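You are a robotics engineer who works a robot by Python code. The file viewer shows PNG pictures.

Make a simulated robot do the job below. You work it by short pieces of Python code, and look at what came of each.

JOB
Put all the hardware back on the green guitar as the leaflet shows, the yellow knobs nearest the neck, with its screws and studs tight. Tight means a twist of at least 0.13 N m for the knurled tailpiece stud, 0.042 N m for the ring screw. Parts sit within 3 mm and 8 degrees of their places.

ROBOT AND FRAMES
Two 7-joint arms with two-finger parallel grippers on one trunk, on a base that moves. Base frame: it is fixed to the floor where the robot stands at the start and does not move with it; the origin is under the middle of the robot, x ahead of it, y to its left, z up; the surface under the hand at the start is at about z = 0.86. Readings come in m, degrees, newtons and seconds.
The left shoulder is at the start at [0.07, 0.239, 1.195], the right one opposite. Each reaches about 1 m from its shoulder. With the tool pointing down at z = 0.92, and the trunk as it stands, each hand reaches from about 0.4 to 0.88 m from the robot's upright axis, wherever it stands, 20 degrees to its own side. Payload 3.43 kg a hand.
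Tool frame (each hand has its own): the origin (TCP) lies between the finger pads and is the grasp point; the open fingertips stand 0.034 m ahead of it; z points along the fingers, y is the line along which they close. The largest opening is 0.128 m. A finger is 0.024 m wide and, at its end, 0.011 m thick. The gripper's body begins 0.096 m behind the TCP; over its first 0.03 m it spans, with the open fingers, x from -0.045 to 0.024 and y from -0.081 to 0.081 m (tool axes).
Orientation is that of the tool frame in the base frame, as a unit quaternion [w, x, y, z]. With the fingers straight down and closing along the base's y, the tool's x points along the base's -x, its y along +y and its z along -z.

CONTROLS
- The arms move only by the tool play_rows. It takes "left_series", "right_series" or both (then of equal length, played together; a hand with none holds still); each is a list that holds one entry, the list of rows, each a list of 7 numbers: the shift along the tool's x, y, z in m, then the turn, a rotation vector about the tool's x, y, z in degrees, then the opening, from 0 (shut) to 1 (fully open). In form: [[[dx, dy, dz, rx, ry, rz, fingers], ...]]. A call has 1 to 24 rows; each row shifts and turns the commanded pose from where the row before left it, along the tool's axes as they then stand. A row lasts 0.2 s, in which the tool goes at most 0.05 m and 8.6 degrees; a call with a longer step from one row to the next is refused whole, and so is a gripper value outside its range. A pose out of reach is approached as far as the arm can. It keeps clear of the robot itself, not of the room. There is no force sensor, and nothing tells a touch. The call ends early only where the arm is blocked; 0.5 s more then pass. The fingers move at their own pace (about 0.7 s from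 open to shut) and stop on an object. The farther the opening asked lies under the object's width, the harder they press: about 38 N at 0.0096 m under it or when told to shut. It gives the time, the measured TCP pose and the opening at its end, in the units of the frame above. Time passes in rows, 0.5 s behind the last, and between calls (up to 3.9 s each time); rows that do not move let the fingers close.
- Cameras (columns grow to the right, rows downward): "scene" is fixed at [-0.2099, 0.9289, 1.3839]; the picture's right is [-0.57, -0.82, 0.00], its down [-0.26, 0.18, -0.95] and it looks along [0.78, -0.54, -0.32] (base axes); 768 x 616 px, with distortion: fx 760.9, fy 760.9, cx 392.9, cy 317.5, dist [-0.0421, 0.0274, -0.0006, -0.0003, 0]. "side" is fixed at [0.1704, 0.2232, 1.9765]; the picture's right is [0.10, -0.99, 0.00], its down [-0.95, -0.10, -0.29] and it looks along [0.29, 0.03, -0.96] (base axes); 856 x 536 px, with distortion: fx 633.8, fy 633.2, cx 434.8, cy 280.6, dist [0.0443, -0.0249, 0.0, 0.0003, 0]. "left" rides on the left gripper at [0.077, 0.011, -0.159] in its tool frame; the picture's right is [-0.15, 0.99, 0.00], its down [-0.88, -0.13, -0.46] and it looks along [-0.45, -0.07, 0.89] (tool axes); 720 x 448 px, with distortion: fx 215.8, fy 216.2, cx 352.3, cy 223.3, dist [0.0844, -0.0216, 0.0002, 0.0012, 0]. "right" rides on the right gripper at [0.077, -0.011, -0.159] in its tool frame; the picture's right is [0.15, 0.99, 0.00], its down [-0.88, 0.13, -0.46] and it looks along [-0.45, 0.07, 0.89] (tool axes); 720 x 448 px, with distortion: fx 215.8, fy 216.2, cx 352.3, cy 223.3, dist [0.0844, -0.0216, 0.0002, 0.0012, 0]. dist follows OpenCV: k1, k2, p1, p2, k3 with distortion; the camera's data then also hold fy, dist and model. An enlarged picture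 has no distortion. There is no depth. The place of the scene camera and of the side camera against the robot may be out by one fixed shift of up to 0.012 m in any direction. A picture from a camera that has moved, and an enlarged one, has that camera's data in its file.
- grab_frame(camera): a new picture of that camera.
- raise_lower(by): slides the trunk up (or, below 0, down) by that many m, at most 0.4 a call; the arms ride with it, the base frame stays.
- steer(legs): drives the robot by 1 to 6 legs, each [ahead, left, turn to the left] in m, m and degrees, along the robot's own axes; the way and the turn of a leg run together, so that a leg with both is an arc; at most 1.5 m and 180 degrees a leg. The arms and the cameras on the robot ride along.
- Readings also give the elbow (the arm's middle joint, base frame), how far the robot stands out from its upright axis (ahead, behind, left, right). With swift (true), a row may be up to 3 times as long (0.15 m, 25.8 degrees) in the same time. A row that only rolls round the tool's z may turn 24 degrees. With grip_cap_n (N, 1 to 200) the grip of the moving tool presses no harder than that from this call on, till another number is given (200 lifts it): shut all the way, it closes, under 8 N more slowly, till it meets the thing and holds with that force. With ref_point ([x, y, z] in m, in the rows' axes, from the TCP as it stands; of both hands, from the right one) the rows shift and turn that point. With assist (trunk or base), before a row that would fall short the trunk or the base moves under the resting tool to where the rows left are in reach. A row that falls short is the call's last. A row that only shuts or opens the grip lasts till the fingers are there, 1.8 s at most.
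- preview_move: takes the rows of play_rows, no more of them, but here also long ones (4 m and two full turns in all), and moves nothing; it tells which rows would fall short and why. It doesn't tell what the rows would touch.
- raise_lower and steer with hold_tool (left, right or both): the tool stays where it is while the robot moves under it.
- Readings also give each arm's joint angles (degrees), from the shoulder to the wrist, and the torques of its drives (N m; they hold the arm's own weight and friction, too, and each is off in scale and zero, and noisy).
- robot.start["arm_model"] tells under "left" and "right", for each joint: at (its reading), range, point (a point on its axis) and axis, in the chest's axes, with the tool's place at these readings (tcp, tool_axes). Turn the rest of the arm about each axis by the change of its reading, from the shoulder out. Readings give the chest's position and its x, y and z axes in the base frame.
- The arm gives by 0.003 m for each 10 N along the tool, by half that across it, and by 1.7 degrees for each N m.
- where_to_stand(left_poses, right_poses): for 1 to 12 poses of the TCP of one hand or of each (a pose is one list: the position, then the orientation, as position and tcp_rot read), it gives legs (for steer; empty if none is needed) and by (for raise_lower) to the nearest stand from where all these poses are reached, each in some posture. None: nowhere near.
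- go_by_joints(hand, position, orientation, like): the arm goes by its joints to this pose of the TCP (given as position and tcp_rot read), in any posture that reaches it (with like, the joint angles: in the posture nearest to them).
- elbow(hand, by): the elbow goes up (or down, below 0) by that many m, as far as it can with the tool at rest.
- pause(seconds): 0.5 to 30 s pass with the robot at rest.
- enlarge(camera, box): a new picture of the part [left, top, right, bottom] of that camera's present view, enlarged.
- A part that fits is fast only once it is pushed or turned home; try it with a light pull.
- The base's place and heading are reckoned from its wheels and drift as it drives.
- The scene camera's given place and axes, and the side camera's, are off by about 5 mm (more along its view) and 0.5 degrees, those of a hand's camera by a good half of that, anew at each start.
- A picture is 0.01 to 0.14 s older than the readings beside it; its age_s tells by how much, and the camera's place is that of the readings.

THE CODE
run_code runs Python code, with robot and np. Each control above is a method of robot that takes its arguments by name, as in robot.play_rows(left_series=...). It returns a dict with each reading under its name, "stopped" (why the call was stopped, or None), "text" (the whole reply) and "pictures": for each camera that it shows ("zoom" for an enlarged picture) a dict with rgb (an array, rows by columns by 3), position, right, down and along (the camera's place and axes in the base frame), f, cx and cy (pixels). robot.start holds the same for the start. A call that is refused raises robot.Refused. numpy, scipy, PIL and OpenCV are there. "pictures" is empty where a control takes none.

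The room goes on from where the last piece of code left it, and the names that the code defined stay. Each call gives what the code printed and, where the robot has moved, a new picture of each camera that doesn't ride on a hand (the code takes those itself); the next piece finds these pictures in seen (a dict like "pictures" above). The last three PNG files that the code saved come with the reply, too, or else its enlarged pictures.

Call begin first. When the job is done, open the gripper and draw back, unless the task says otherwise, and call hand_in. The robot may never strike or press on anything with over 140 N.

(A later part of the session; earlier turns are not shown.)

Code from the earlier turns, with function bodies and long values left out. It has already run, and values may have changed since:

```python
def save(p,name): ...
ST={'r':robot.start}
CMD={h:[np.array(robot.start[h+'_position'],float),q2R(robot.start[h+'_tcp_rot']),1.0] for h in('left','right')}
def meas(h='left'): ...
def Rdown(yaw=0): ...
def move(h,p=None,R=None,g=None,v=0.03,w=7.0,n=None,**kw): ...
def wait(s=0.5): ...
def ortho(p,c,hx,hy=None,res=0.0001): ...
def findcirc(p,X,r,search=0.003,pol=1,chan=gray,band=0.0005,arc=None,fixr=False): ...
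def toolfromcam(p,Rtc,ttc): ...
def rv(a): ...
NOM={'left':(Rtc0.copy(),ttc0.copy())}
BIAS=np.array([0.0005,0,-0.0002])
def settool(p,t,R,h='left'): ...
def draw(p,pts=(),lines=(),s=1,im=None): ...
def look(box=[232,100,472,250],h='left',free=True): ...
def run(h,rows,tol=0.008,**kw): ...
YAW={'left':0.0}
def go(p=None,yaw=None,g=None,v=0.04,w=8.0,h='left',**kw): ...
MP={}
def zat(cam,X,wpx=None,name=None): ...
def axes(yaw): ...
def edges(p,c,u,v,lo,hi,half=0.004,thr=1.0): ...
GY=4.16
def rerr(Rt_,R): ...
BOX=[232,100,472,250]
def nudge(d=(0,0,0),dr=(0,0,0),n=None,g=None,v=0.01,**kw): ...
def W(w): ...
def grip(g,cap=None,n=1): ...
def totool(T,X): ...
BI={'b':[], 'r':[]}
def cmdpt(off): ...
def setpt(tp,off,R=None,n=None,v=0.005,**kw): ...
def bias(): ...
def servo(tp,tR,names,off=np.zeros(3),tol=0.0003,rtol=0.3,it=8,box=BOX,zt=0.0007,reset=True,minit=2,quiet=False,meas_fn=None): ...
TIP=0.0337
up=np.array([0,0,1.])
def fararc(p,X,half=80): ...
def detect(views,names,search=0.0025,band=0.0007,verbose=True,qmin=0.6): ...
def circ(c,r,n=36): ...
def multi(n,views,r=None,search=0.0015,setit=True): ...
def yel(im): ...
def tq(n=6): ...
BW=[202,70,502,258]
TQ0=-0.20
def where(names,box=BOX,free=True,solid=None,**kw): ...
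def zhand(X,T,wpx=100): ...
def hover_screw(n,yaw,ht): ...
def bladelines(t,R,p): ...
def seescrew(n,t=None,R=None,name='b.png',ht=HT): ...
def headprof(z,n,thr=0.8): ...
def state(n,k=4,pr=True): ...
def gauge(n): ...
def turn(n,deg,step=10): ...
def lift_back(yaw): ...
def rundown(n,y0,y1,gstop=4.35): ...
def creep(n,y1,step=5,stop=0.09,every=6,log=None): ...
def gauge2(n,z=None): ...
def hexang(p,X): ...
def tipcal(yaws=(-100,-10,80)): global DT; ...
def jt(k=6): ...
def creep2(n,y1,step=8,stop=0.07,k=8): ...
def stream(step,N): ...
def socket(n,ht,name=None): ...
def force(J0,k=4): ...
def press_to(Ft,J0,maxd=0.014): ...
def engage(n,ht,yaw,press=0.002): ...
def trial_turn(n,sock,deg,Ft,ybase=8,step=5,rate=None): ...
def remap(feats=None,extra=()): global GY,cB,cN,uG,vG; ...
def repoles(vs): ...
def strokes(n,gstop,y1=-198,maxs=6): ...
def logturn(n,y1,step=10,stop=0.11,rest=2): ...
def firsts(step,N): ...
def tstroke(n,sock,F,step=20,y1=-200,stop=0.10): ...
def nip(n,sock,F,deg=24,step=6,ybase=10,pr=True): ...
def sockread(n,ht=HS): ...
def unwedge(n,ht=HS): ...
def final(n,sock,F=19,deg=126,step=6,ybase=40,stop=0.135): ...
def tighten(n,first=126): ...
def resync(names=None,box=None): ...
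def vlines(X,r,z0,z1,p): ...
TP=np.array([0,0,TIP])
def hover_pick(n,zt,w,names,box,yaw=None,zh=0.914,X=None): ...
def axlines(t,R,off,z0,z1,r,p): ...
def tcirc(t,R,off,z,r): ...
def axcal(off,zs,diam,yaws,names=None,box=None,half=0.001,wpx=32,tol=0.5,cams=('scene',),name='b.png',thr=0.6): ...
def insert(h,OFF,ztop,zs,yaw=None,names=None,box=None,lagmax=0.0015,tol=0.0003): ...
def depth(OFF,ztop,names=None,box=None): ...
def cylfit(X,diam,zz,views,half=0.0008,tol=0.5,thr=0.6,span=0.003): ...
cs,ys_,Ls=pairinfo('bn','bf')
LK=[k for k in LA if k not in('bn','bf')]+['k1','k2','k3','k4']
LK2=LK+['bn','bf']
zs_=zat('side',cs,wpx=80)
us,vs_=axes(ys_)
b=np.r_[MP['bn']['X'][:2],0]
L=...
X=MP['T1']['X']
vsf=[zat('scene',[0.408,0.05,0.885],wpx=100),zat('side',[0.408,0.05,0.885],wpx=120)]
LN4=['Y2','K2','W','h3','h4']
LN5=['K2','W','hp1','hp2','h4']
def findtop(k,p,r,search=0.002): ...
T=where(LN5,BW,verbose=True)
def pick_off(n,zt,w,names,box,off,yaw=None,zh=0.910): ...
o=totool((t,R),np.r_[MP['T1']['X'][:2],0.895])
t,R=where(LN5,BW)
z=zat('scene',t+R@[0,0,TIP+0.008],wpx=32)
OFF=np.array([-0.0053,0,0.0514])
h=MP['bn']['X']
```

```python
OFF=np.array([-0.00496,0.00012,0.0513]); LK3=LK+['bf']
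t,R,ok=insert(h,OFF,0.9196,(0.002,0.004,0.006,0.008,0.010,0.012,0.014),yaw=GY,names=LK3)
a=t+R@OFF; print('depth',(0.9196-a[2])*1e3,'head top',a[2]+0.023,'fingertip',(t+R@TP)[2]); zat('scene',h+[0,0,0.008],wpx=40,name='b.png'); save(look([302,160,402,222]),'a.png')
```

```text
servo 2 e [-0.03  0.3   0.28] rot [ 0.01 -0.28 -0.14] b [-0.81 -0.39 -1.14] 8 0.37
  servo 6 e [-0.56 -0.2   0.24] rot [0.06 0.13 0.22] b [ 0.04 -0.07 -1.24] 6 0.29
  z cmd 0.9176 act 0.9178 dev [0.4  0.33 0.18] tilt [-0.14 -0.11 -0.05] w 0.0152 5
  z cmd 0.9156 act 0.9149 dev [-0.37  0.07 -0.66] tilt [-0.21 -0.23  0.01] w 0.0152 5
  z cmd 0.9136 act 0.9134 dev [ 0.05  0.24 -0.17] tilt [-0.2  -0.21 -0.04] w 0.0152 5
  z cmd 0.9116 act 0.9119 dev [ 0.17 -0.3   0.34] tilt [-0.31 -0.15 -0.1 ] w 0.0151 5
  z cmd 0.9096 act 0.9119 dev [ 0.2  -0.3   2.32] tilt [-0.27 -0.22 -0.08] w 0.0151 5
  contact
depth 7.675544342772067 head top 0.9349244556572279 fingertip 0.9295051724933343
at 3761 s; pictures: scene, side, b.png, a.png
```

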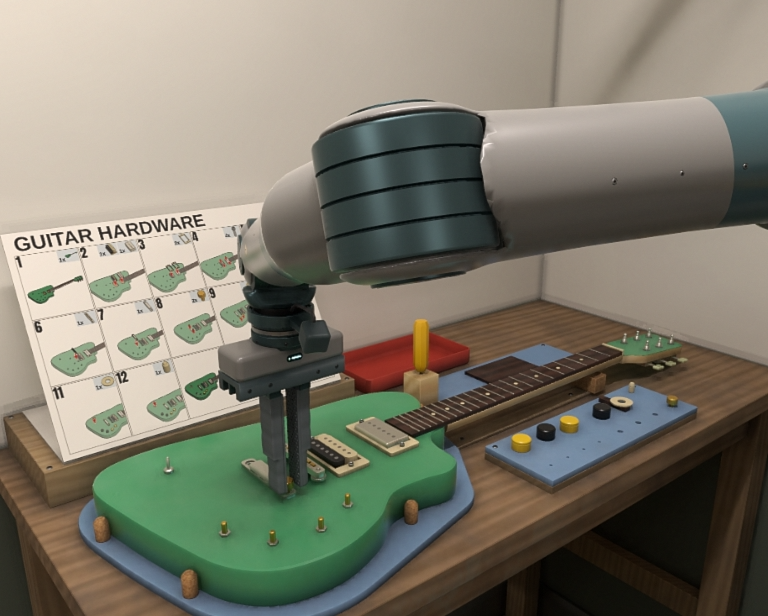

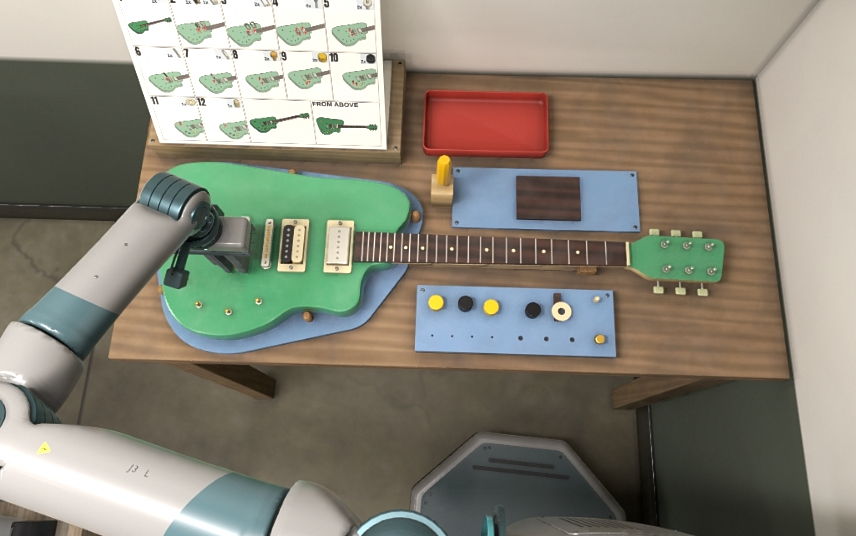

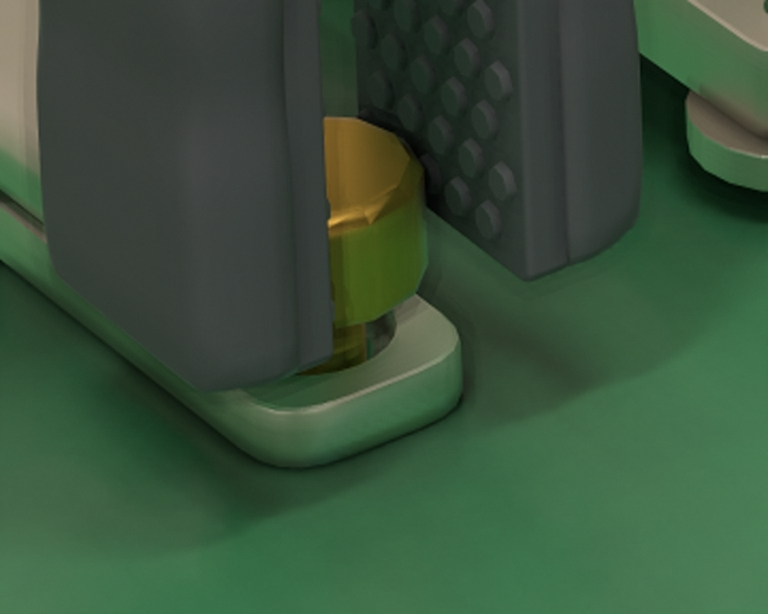

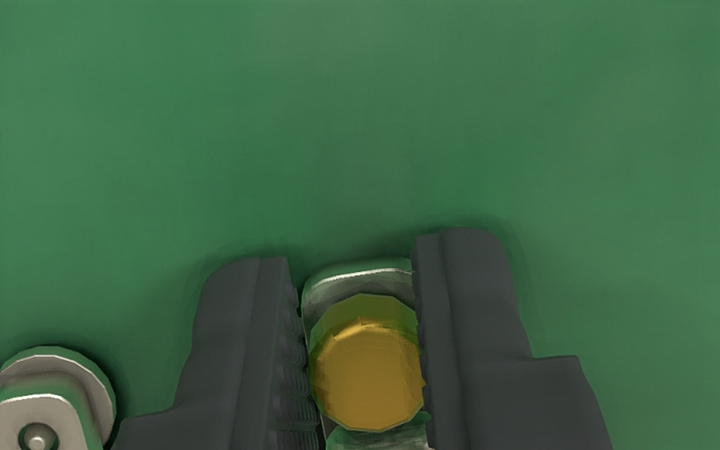

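```python
def pivot(yaw,P,dz=0.0,step=8.0,g=None):
    d=YAW['left']-yaw; n=max(1,int(np.ceil(abs(d)/step-1e-9))); P=np.r_[P[:2],0]
    s=P-rv(np.radians([0,0,d/n]))@P; YAW['left']=yaw
    return run('left',[[s[0],s[1],dz/n,0,0,d/n,CMD['left'][2] if g is None else g]]*n)
def headedges(n,z=None,lo=0.9195,hi=0.937,side=0.0,r=0.0084):
    z=z or zat('scene',np.r_[MP[n]['X'][:2],0.927],wpx=32); X=np.r_[MP[n]['X'][:2],0]; d=z['position']-X; d[2]=0; d/=np.linalg.norm(d); sd=np.cross(up,d)
    return edges(z,X+d*np.sqrt(r*r-side*side)+sd*side,up,sd,lo,hi,0.001,2.0),z
nudge([0,0,0.001],n=1); pivot(GY-16,OFF,dz=0.00005); wait(); depth(OFF,0.9196,LK3)
grip(W(0.022),cap=25)
E_=0.007; PS=np.array([-E_,0,TIP]); HTOP=0.9349
servo([h[0],h[1],HTOP-0.0055],Rdown(GY+24),LK3,PS,box=BW,minit=3,it=5,tol=0.0004,quiet=True)
e,z=headedges('bn'); print(e); save(z,'a.png')
print(grip(0,cap=25)); depth(PS,HTOP,LK3)
pivot(GY-24,PS,dz=0.00125*48/360); wait(); depth(PS,HTOP,LK3); print(tq(4))
e,z=headedges('bn'); print(e); save(z,'b.png'); save(look([302,160,402,222]),'c.png')
```

```text
depth 7.73 lag 1.3 w 0.0151
  servo 3 e [-0.34  0.1   0.15] rot [-0.11  0.1  -0.12] b [ 0.15  0.13 -0.59] 10 0.41
[]
0.0153
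  depth 5.49 lag 0.0 w 0.0153
  depth 5.45 lag 0.3 w 0.0153
(np.float64(-0.17500000000000002), np.float64(0.04387482193696061))
[(919.75, 7.0), (920.3, 12.5), (922.8, 9.8), (923.95, 4.1), (925.1, 2.1), (926.15, 6.6), (934.25, 7.3), (934.75, 7.9), (935.45, 7.0), (936.0, 2.8)]
at 3775 s; pictures: scene, side, a.png, b.png, c.png
```

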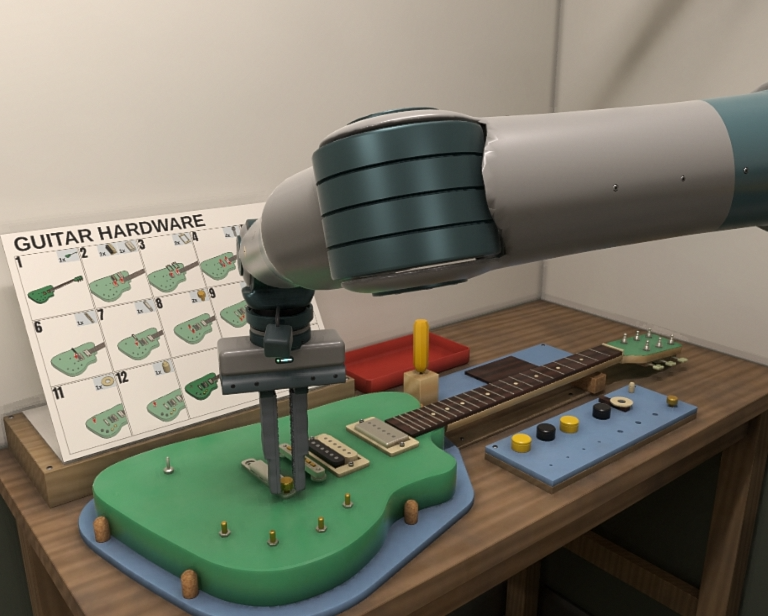

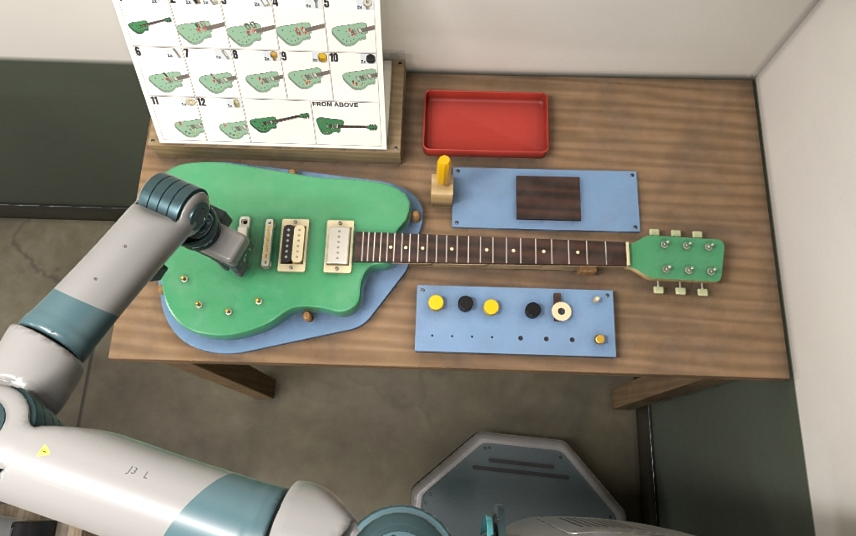

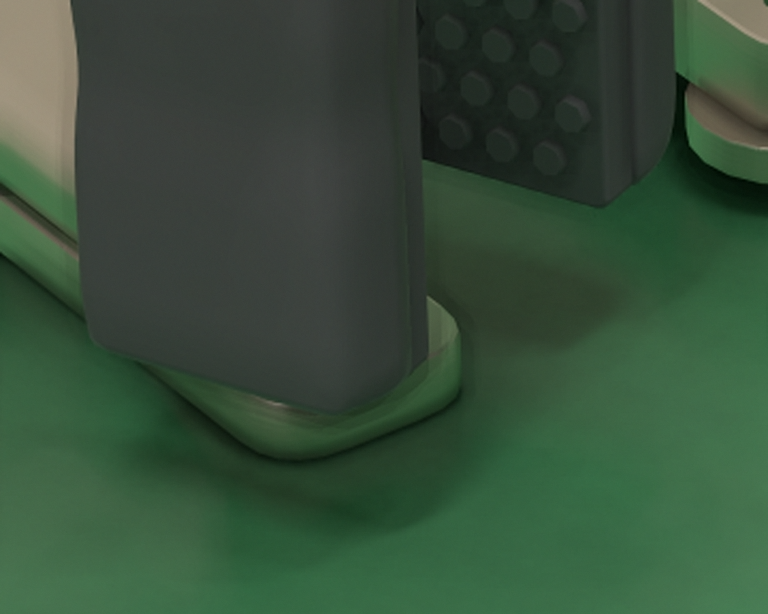

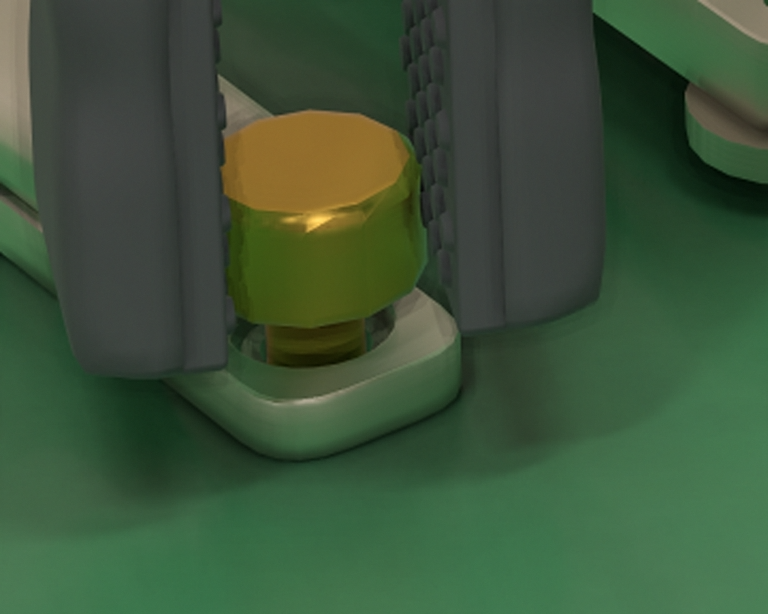

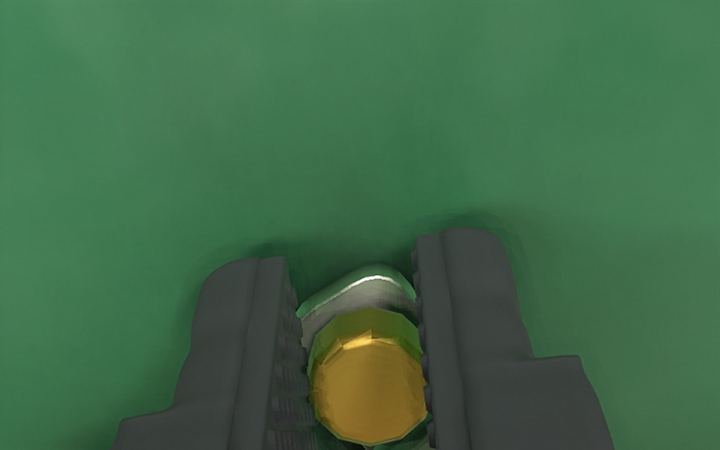

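```python
def headz(n,pred):
    e,z=headedges(n,lo=pred-0.0012,hi=pred+0.0012); ST['z']=z
    return max(e,key=lambda a:a[1]*np.exp(-((a[0]*1e-3-pred)/0.0006)**2))[0]*1e-3 if e else np.nan
def topz(n,z,pred):
    X=np.r_[MP[n]['X'][:2],0]; d=z['position']-X; d[2]=0; d/=np.linalg.norm(d); sd=np.cross(up,d)
    e=edges(z,X-d*0.0072,up,sd,pred-0.0015,pred+0.0015,0.0015,2.0); return max(e,key=lambda a:a[1])[0]*1e-3 if e else np.nan
def regrasp(n,PS,zb,names,A=24,cap=25):
    h=MP[n]['X']; grip(W(0.022),cap=cap); pivot(GY+A,PS)
    for i in range(4):
        wait(); t,R=where(names,BW); a=t+R@PS; tp=np.array([h[0],h[1],zb+0.0035]); e=tp-a; ey=R[:,1]@e
        b=a-cmdpt(PS); BI['b'].append(b); BI['r'].append(rerr(R,CMD['left'][1]))
        if abs(ey)<0.0005 and np.linalg.norm(e[:2])<0.0008 and abs(e[2])<0.0009: break
        Rc=rv(-np.radians(np.mean(BI['r'][-6:],0)))@Rdown(GY+A)
        setpt(tp-bias()+[0,0,0.0012],PS,Rc,n=1); setpt(tp-bias(),PS,n=1)
    w=grip(0,cap=cap); return e,w
def studstrokes(n,PS,zb,names,N,zstop,pitch=0.00125,A=24):
    for s in range(N):
        e,w=regrasp(n,PS,zb,names,A)
        pivot(YAW['left']-2*A,PS,dz=pitch*2*A/360); m0=ST['r']['left_joint torques'][6]-TQ0; m=tq(3)[0]-TQ0
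        t,R=where(names,BW,free=False); a=t+R@PS
        z1=headz(n,zb-pitch*2*A/360); zt=topz(n,ST['z'],zb+0.009)
        print(s,'e',(e*1e3).round(1),'w',w,'xy',((a-MP[n]['X'])[:2]*1e3).round(1),'tq %.2f %.2f'%(m0,m),'bottom %.2f top %.2f'%(z1*1e3,zt*1e3))
        if np.isfinite(z1): zb=z1
        if zb<zstop or m<-0.12: break
    save(ST['z'],'b.png'); return zb
zb=studstrokes('bn',PS,0.92615,LK3,8,0.9222)
```

```text
0 e [ 0.3 -0.   0.7] w 0.0158 xy [-0.3  0. ] tq -0.04 -0.01 bottom 926.08 top 935.05
1 e [-0.3 -0.3  0.3] w 0.0153 xy [ 0.3 -0.3] tq -0.08 -0.02 bottom 925.86 top 934.88
2 e [-0.1 -0.  -0.4] w 0.0156 xy [ 0.2 -0.3] tq -0.08 -0.05 bottom 925.69 top 934.71
3 e [-0.6 -0.2 -0.1] w 0.0155 xy [ 0.2 -0.4] tq -0.03 -0.02 bottom 925.57 top 934.49
4 e [-0.   0.2 -0.2] w 0.0157 xy [-0.1 -0.2] tq -0.05 0.00 bottom 925.30 top 934.37
5 e [-0.4 -0.3 -0.4] w 0.0159 xy [ 0.4 -0.3] tq -0.05 -0.00 bottom 925.18 top 934.20
6 e [-0.3 -0.3  0.3] w 0.0157 xy [ 0.5 -0.4] tq -0.06 -0.04 bottom 925.06 top 934.03
7 e [-0.2 -0.5  0.1] w 0.0157 xy [ 0.5 -0.4] tq -0.01 0.02 bottom 924.79 top 933.91
at 3855 s; pictures: scene, side, b.png
```

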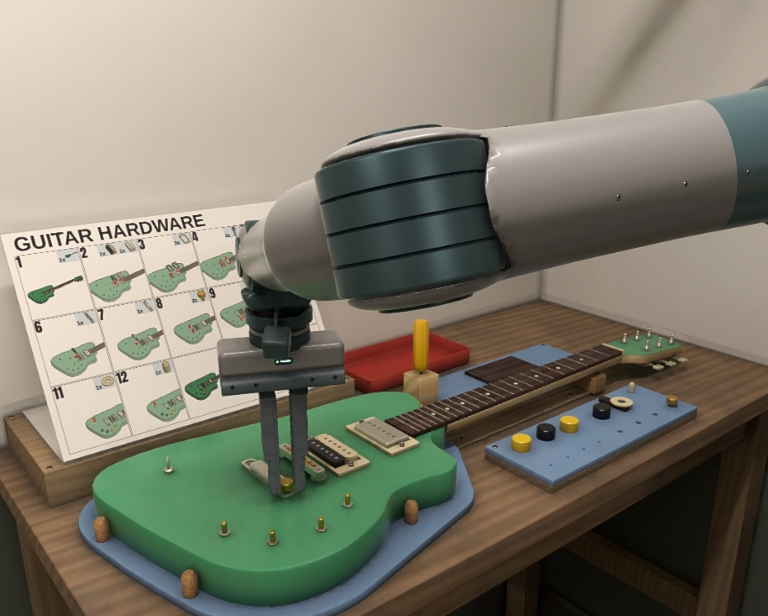

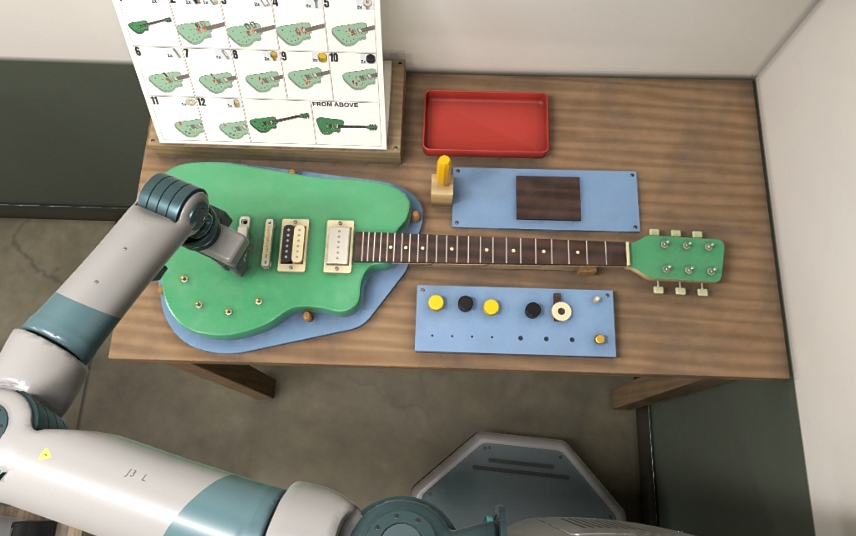

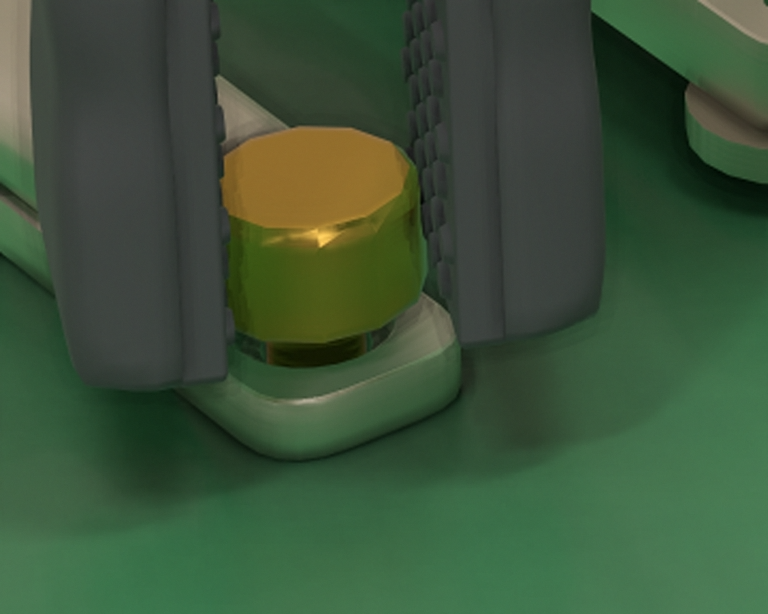

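```python
print(ST['r']['left_elbow'],ST['r']['left_joint angles'])
zb=studstrokes('bn',PS,zb,LK3,9,0.9222)
print(ST['r']['left_elbow'],ST['r']['left_joint angles']); print(ST['r']['text'][-420:])
```

```text
[0.1471, 0.6612, 1.296] [57.7, 83.1, -74.3, 100.3, 83.1, -74.4, -2.3]
0 e [-0.6 -0.7  0.2] w 0.0155 xy [ 0.2 -0.1] tq -0.04 0.03 bottom 924.72 top 933.69
1 e [-0.5  0.1 -0.8] w 0.0153 xy [ 0.6 -0.3] tq -0.01 0.02 bottom 924.45 top 933.52
2 e [-0.4 -0.2 -0.5] w 0.0154 xy [ 0.7 -0.5] tq -0.07 -0.02 bottom 924.38 top 933.35
3 e [-1.  -0.5 -0.2] w 0.0156 xy [ 0.4 -0.4] tq -0.04 -0.03 bottom 924.21 top 933.18
4 e [-0.4 -0.5 -0.9] w 0.0158 xy [ 0.5 -0.4] tq 0.03 -0.02 bottom 923.94 top 933.01
5 e [-0.4 -0.2 -0.5] w 0.0158 xy [ 0.5 -0.3] tq -0.05 0.01 bottom 923.87 top 932.84
6 e [-0.3  0.3 -0.6] w 0.0154 xy [ 0.2 -0.4] tq -0.03 -0.03 bottom 923.65 top 932.67
7 e [-0.4 -0.5  0.7] w 0.0152 xy [ 1.  -0.7] tq 0.00 -0.01 bottom 923.53 top 932.50
8 e [ 0.6 -0.2  0.1] w 0.0153 xy [ 0.2 -0.4] tq 0.01 -0.02 bottom 923.36 top 932.33
[0.1457, 0.6619, 1.2942] [59.0, 83.0, -76.1, 99.9, 83.4, -73.8, -2.8]
ight_joint angles: [143.0, 10.8, -88.9, 66.8, -75.1, 101.1, -122.3]
right_joint torques: [17.0, 2.78, 4.07, -5.23, -0.36, -0.18, -0.16]
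right_elbow: [0.3254, -0.2913, 1.6727]
trunk travel left (down, up): [-0.81, 0.13]
robot x, y, heading: [0.0019, 0.0017, 0.2]
stands out: [0.62, 0.299, 0.729, 0.359]
chest position: [0.0036, 0.0011, 1.3313]
chest axes: [[1.0, 0.0, -0.0027], [0.0, 1.0, -0.0014], [0.0027, 0.0014, 1.0]]
at 3949 s; pictures: scene, side, b.png
```

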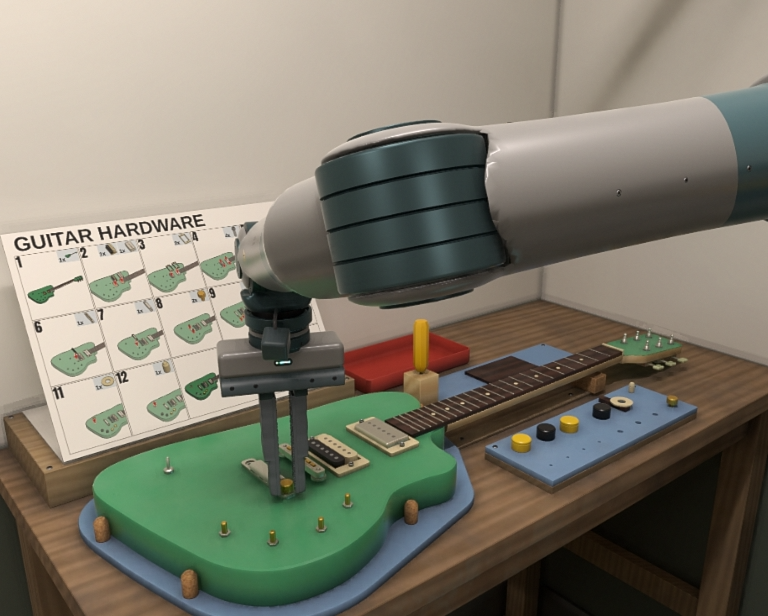

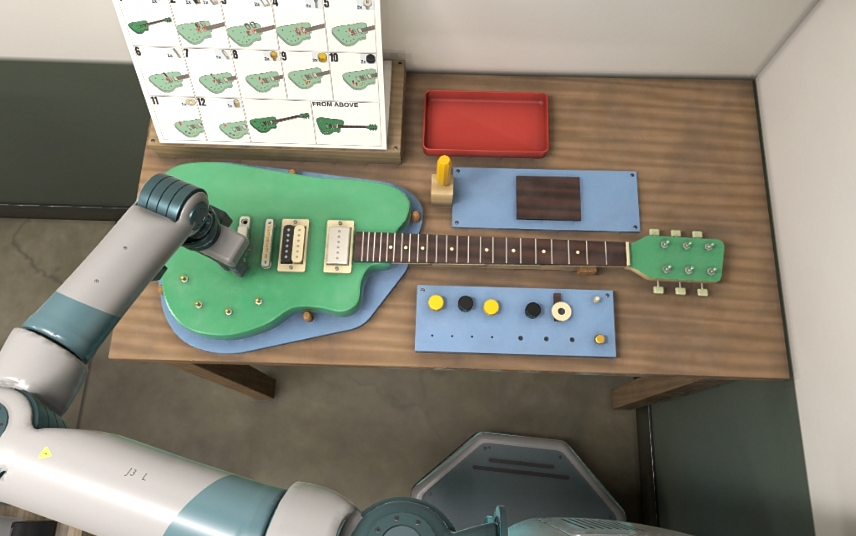

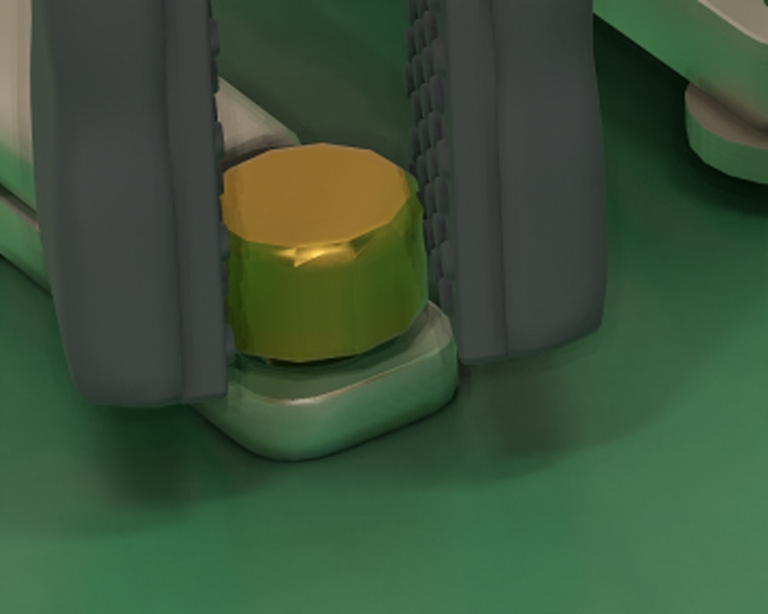

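```python
zb=studstrokes('bn',PS,zb,LK3,10,0.92195,A=23)
save(look([302,160,402,222]),'c.png')
```

```text
0 e [ 0.4 -0.4 -0.5] w 0.0155 xy [ 0.8 -0.5] tq 0.00 -0.02 bottom 923.20 top 932.16
1 e [-1.1 -1.1 -2.7] w 0.0002 xy [ 2.3 -0.5] tq -0.09 -0.03 bottom 923.09 top nan
2 e [ 3.7  0.5 -2.2] w 0.0158 xy [ 2.8 -1.2] tq -0.11 -0.13 bottom 922.88 top 931.89
at 3989 s; pictures: scene, side, b.png, c.png
```

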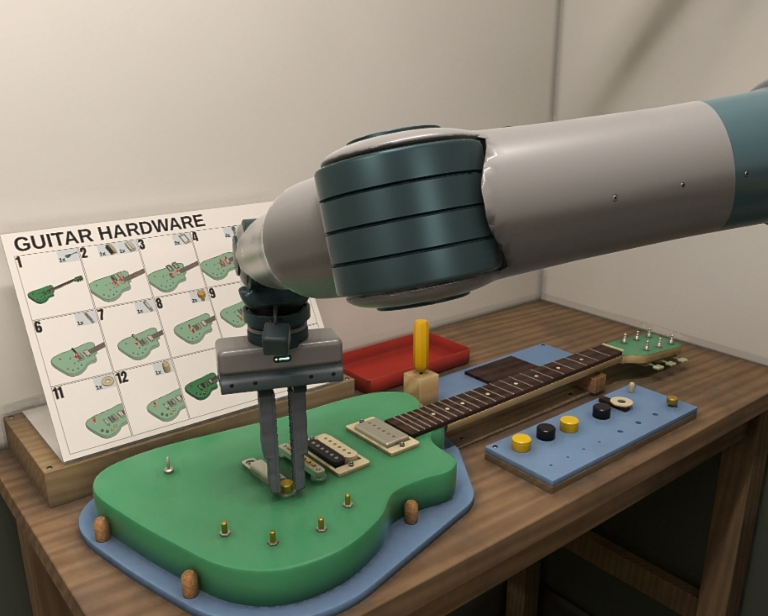

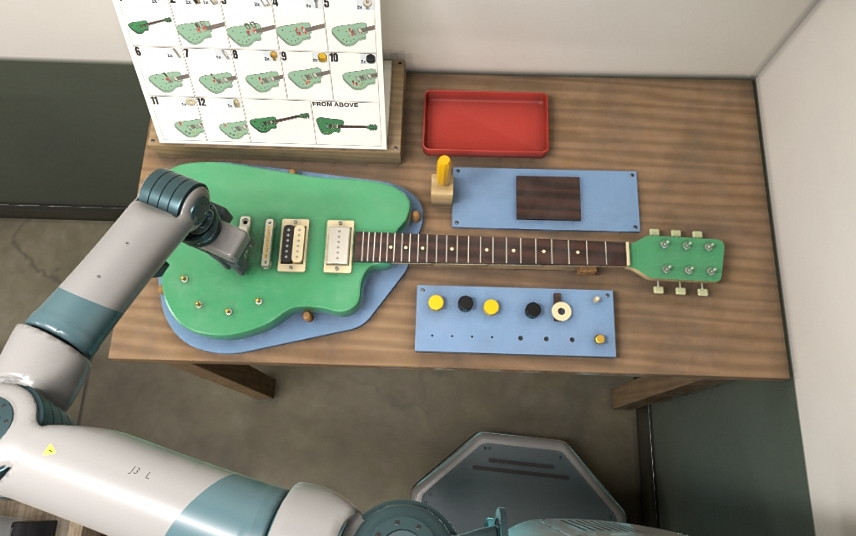

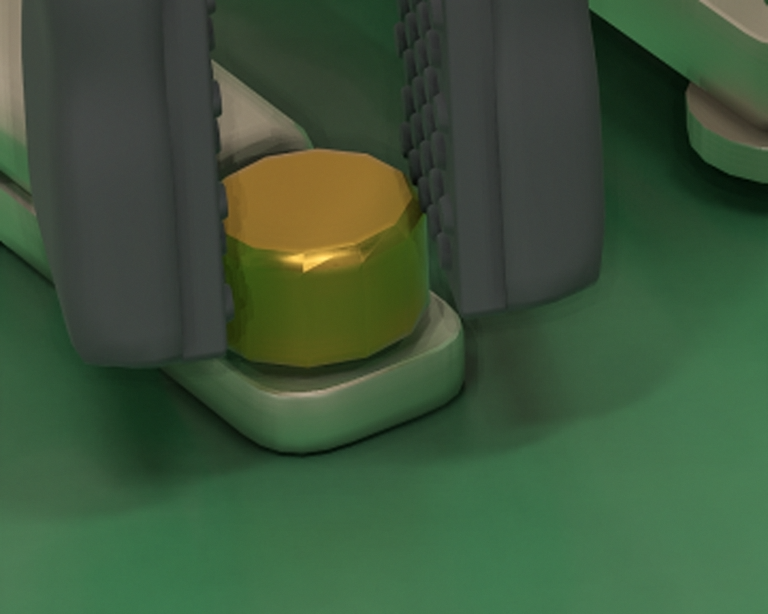

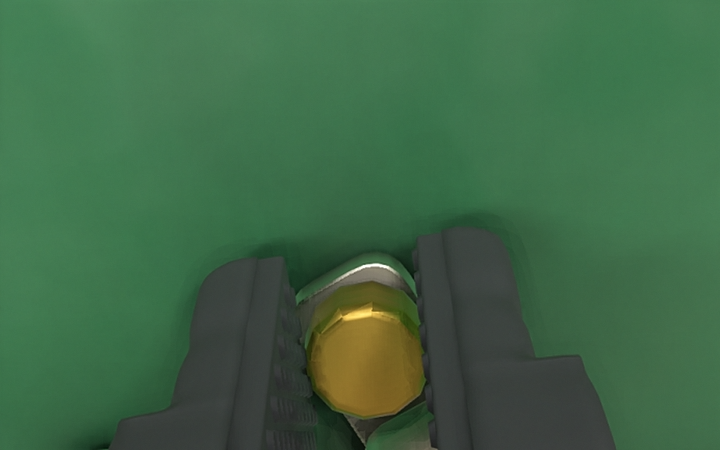

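```python
print([ (b*1e3).round(1).tolist() for b in BI['b'][-12:]])
grip(W(0.024)); nudge([0,0,0.015],v=0.005); wait(); 
for yw in(GY+23,GY):
    pivot(yw,PS); wait(); t,R=where(LK3,BW,verbose=True); print(((t-CMD['left'][0])*1e3).round(1),((meas('left')[0]-CMD['left'][0])*1e3).round(1),ST['p']['used'],ST['p']['resid'])
    if yw>GY: save(draw(ST['p'],pts=[MP[k]['X'] for k in LK3]),'a.png')
go([0.47,0.50,1.06]); wait()
z=zat('scene',cs+[0,0,0.004],wpx=100); save(draw(z,lines=[circ(np.r_[MP[k]['X'][:2],0.9216],0.0062) for k in('bn','bf')]+[circ(MP['bf']['X'],0.0042)]),'b.png')
print(detect([z,zat('scene',[0.52,0.5,0.92]),zat('scene',[0.41,0.6,0.92])],LK3)[:0]); print(ST['r']['text'][-300:])
```

```text
[[6.8, 5.2, 3.4], [7.7, 6.2, 1.6], [7.7, 6.4, 1.5], [6.6, 6.2, 2.5], [9.5, 3.9, -11.9], [7.3, 5.3, -5.3], [-0.6, 5.0, 2.6], [7.5, 6.6, 1.2], [1.1, 4.3, 0.7], [-0.1, 5.1, 2.4], [7.8, 5.5, 4.4], [0.1, 4.7, 3.2]]
0  Zc3:[ 3.9 -1.5]q0.61 Zc5:[ 3.9 -1.6]q0.64 Zc2:[ 3.8 -1.6]q0.58 k2:[-2.8 -2.9]q0.70
[0.4 5.2 2. ] [9.4 7.3 3.7] ['Zc3', 'Zc5', 'Zc2'] 0.17719104645328798
0  Zc3:[ 3.9 -1.1]q0.74 Zc5:[ 3.9 -0.8]q0.72 Zb5:[ 3.9 -1.6]q0.65 Zb2:[ 3.9 -1.4]q0.71 k3:[-3.6 -3.6]q0.88
[ 6.3  5.3 -2.5] [8.5 5.4 2.5] ['Zb2', 'k3'] 0.5041198026243023
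0  Zb0:[0.1 0.1]q0.88
1  C0:[ 0.2 -0.1]q0.74 C3:[-0.   0.2]q0.75 C5:[0.  0.1]q0.79 Zc0:[-0.3  0.3]q0.71 Zc3:[-0.3  0.3]q0.71 Zc5:[-0.6  0.5]q0.75 Zb0:[0.2 0. ]q0.88 Zb3:[0.2 0.1]q0.96 Zb5:[0.2 0.1]q0.88 C2:[-0.1  0.2]q0.76 Zc2:[0.1 0.1]q0.72 Zb2:[0.1 0.1]q0.86
2 
[]
-0.21, -0.13]
right_elbow: [0.3226, -0.2806, 1.6636]
trunk travel left (down, up): [-0.801, 0.139]
robot x, y, heading: [0.0019, 0.0017, 0.2]
stands out: [0.62, 0.299, 0.733, 0.352]
chest position: [0.0049, 0.0022, 1.3199]
chest axes: [[1.0, 0.0, -0.0032], [0.0, 1.0, -0.0018], [0.0032, 0.0018, 1.0]]
at 3998 s; pictures: scene, side, a.png, b.png
```

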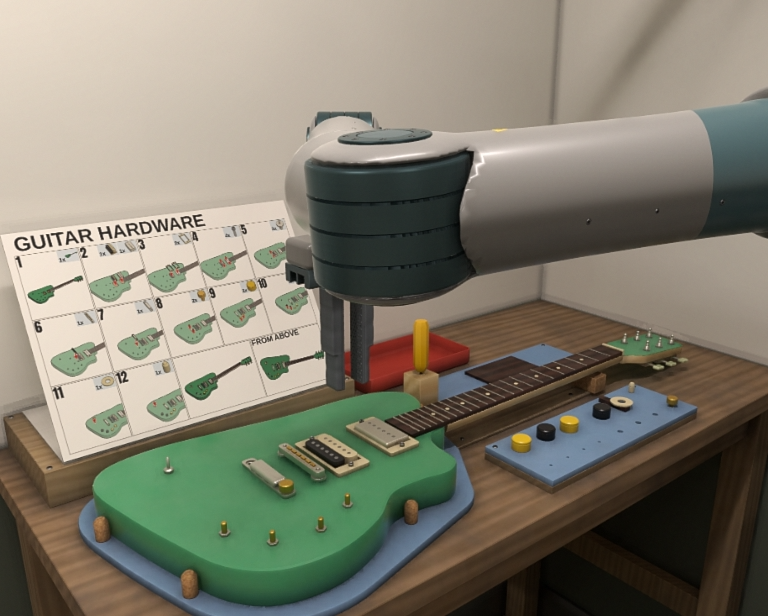

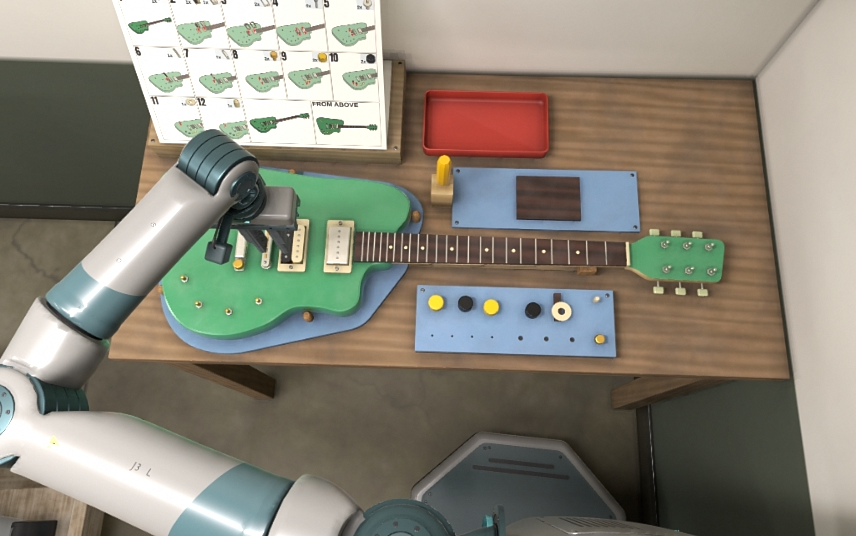

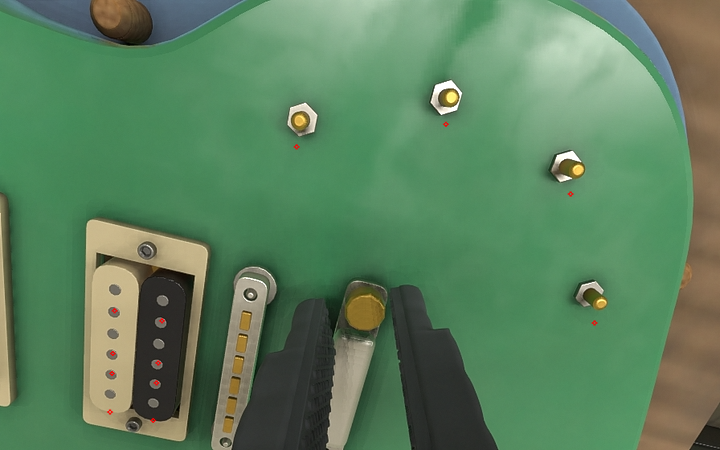

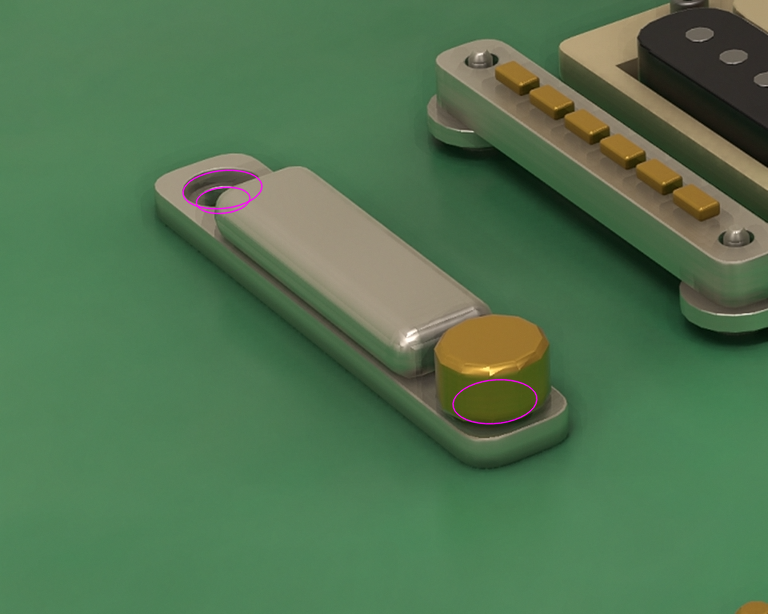

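```python
def fix(p,h='left',free=True):
    p=dict(p)
    if 'rd' not in p: p['rd']=toolfromcam(p,*NOM[h])
    p['h']=h
    return settool(p,(p['rd'][0]+p['tcp'][0])/2-BIAS,p['rd'][1],h)
_where=where
def where(names,box=BOX,free=True,**kw):
    t,R=_where(names,box,free,**kw); d=t-(meas('left')[0]-BIAS)
    if np.abs(d).max()>0.0035 or ST['p']['resid']>1.3: raise RuntimeError('doubtful fix %s %s %s'%(d*1e3,ST['p']['used'],ST['p']['resid']))
    return t,R
def absorb():
    b=bias(); c=list(CMD['left']); c[0]=c[0]+b; CMD['left']=type(CMD['left'])(c); BI['b']=[x-b for x in BI['b']]
def regrasp(n,PS,zb,names,A=24,cap=25):
    h=MP[n]['X']; grip(W(0.022),cap=cap); pivot(GY+A,PS)
    for i in range(7):
        wait(); t,R=where(names,BW); a=t+R@PS; tp=np.array([h[0],h[1],zb+0.003]); e=tp-a; ey=R[:,1]@e
        b=a-cmdpt(PS); BI['b']=BI['b'][-3:]+[b]; BI['r'].append(rerr(R,CMD['left'][1])); absorb()
        if abs(ey)<0.0005 and np.linalg.norm(e[:2])<0.0008 and abs(e[2])<0.0009: break
        if i==6 and np.linalg.norm(e)>0.0016: raise RuntimeError('off %s'%e)
        if i==6: break
        Rc=rv(-np.radians(np.mean(BI['r'][-6:],0)))@Rdown(GY+A)
        setpt(tp+[0,0,0.0012],PS,Rc,n=1); setpt(tp,PS,n=1)
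    w=grip(0,cap=cap)
    if not 0.0135<w<0.0175: raise RuntimeError('width %s'%w)
    return e,w
print(BIAS); resync(); move('left',R=Rdown(YAW['left']))
h=MP['bn']['X']; go([h[0]-0.007,h[1],1.0],GY,g=W(0.024)); setpt([h[0],h[1],0.942],PS,v=0.01); wait()
servo([h[0],h[1],0.937],Rdown(GY),LK3,PS,box=BW,minit=3,it=5,tol=0.0005,quiet=True); absorb()
setpt([h[0],h[1],0.9262],PS,v=0.004); wait(); t,R=where(LK3,BW,verbose=True); print((t+R@PS-h)*1e3)
zb=studstrokes('bn',PS,0.92288,LK3,8,0.92195,A=22)
```

```text
[ 0.0005  0.     -0.0002]
resync [9.7 5.5 2.1] [ 0.06 -0.07  0.23]
  servo 4 e [-0.17 -0.13  0.01] rot [ 0.01 -0.34 -0.19] b [-0.57  0.28  0.42] 5 0.34
0  Zc5:[-1.4 -0.4]q0.83 Zb5:[-1.1 -0.6]q1.00 k2:[-0.9 -0.5]q1.00 k3:[-2.1 -1.1]q0.58
[ 0.6932 -0.0969  5.9339]
0 e [ 0.3 -0.1  0.4] w 0.0157 xy [-0.3 -0.3] tq -0.03 -0.03 bottom 922.93 top 931.83
1 e [-0.3  0.  -0.6] w 0.0159 xy [ 0.2 -0.3] tq 0.01 0.00 bottom 922.68 top 931.68
2 e [0.4 0.3 0.6] w 0.0156 xy [-0.4 -0.3] tq 0.05 0.01 bottom 922.63 top 931.48
3 e [-0.3  0.3 -0.1] w 0.0157 xy [ 0.1 -0.3] tq -0.06 -0.05 bottom 922.38 top 931.33
4 e [-0.3 -0.3  0.2] w 0.0157 xy [ 0.5 -0.4] tq -0.06 -0.00 bottom 922.38 top 931.18
5 e [-0.4 -0.7  0.2] w 0.0154 xy [ 0.6 -0.5] tq -0.02 -0.01 bottom 922.48 top 931.03
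6 e [-0.4 -0.2 -0.3] w 0.0156 xy [ 0.2 -0.4] tq -0.09 -0.03 bottom 922.53 top 930.83
7 e [-0.1 -0.1 -0.7] w 0.0152 xy [ 0.1 -0.5] tq 0.01 0.02 bottom 922.38 top 930.68
at 4088 s; pictures: scene, side, b.png
```

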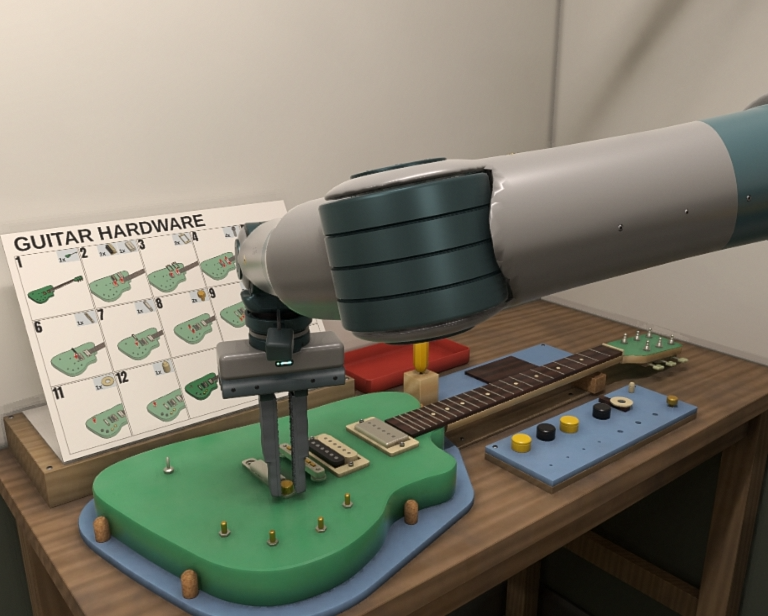

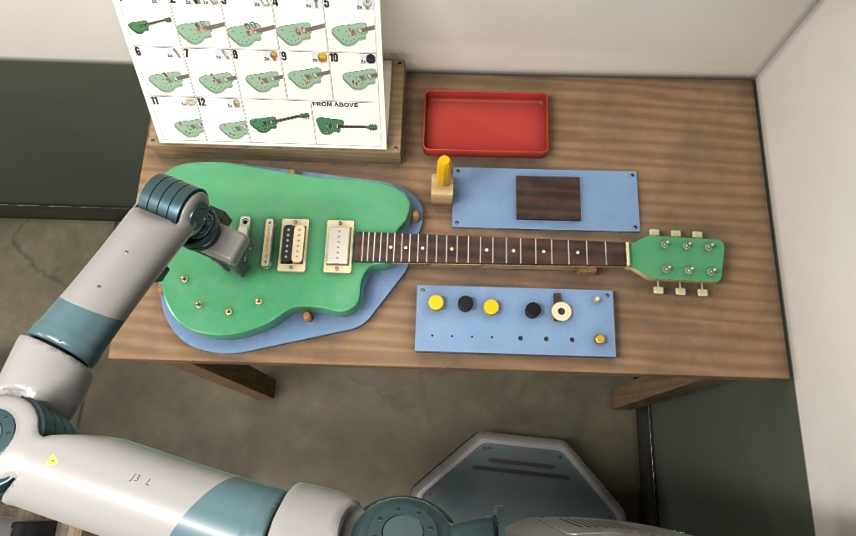

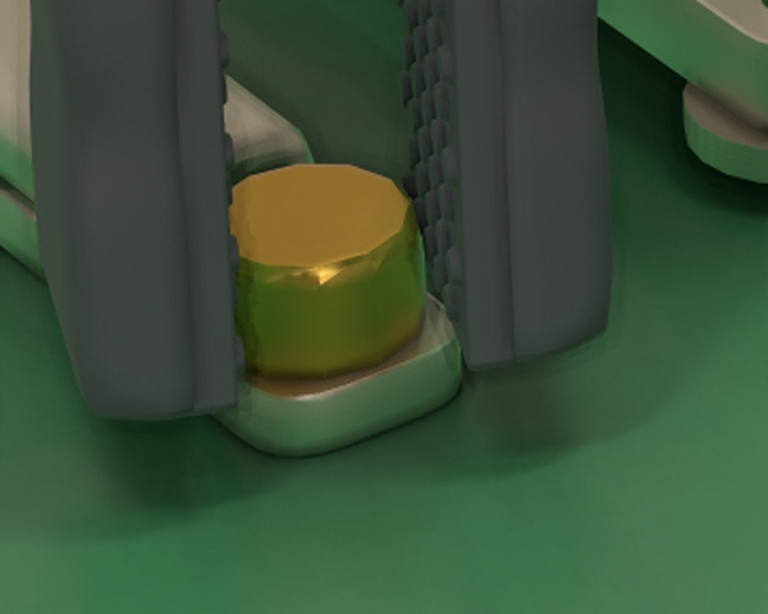

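```python
print(ST['r']['left_elbow'],ST['r']['left_joint angles'])
def studtight(n,PS,names,N=8,goal=0.24,A=20,step=4,cap=50):
    for s in range(N):
        e,w=regrasp(n,PS,0.9219,names,A,cap=cap); b0=tq(5)[0]-TQ0; f=[]; done=False
        for i in range(int(2*A/step)):
            pivot(YAW['left']-step,PS); f.append(ST['r']['left_joint torques'][6]-TQ0)
            if len(f)>=3 and np.mean(f[-3:])<-goal or f[-1]<-goal-0.13: done=True; break
        r=[wait()['left_joint torques'][6]-TQ0 for i in range(8)]
        t,R=where(names,BW,free=False); a=t+R@PS; z=zat('scene',np.r_[MP[n]['X'][:2],0.927],wpx=32)
        print(s,'w',w,ST['r']['left_gripper_width'],'xy',((a-MP[n]['X'])[:2]*1e3).round(1),'base %.2f'%b0,'first',np.round(f,2),'mean %.3f'%np.mean(f),'rest %.3f %.3f'%(np.mean(r[:4]),np.mean(r[4:])),'top %.2f'%(topz(n,z,0.9306)*1e3))
        if done: break
    save(z,'b.png'); return done
print(studtight('bn',PS,LK3,N=5))
```

```text
[0.1401, 0.6609, 1.2753] [47.3, 82.7, -61.2, 100.5, 82.5, -77.3, -0.5]
0 w 0.015 0.015 xy [ 0.1 -0.6] base -0.00 first [ 0.07 -0.03  0.03  0.09 -0.08 -0.03 -0.06  0.   -0.08 -0.12] mean -0.021 rest 0.005 -0.012 top 930.60
1 w 0.0148 0.0158 xy [-0.2 -0.2] base -0.01 first [-0.03 -0.04 -0.15 -0.07 -0.16 -0.15 -0.18 -0.07 -0.11 -0.09] mean -0.105 rest -0.060 -0.042 top 930.55
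2 w 0.015 0.0154 xy [-0.3 -0.2] base -0.01 first [-0.12 -0.12 -0.17 -0.19 -0.19 -0.13 -0.11 -0.14 -0.08 -0.14] mean -0.139 rest -0.045 -0.027 top 930.50
3 w 0.0156 0.0154 xy [-1.4 -0.2] base 0.00 first [-0.12 -0.14 -0.09 -0.01 -0.13 -0.16 -0.18 -0.17 -0.13 -0.09] mean -0.122 rest -0.032 -0.067 top 930.50
4 w 0.0156 0.0154 xy [-0.4 -0.4] base -0.01 first [-0.08 -0.18 -0.17 -0.13 -0.14 -0.07 -0.17 -0.2  -0.17 -0.15] mean -0.146 rest -0.020 -0.005 top 930.45
False
at 4190 s; pictures: scene, side, b.png
```

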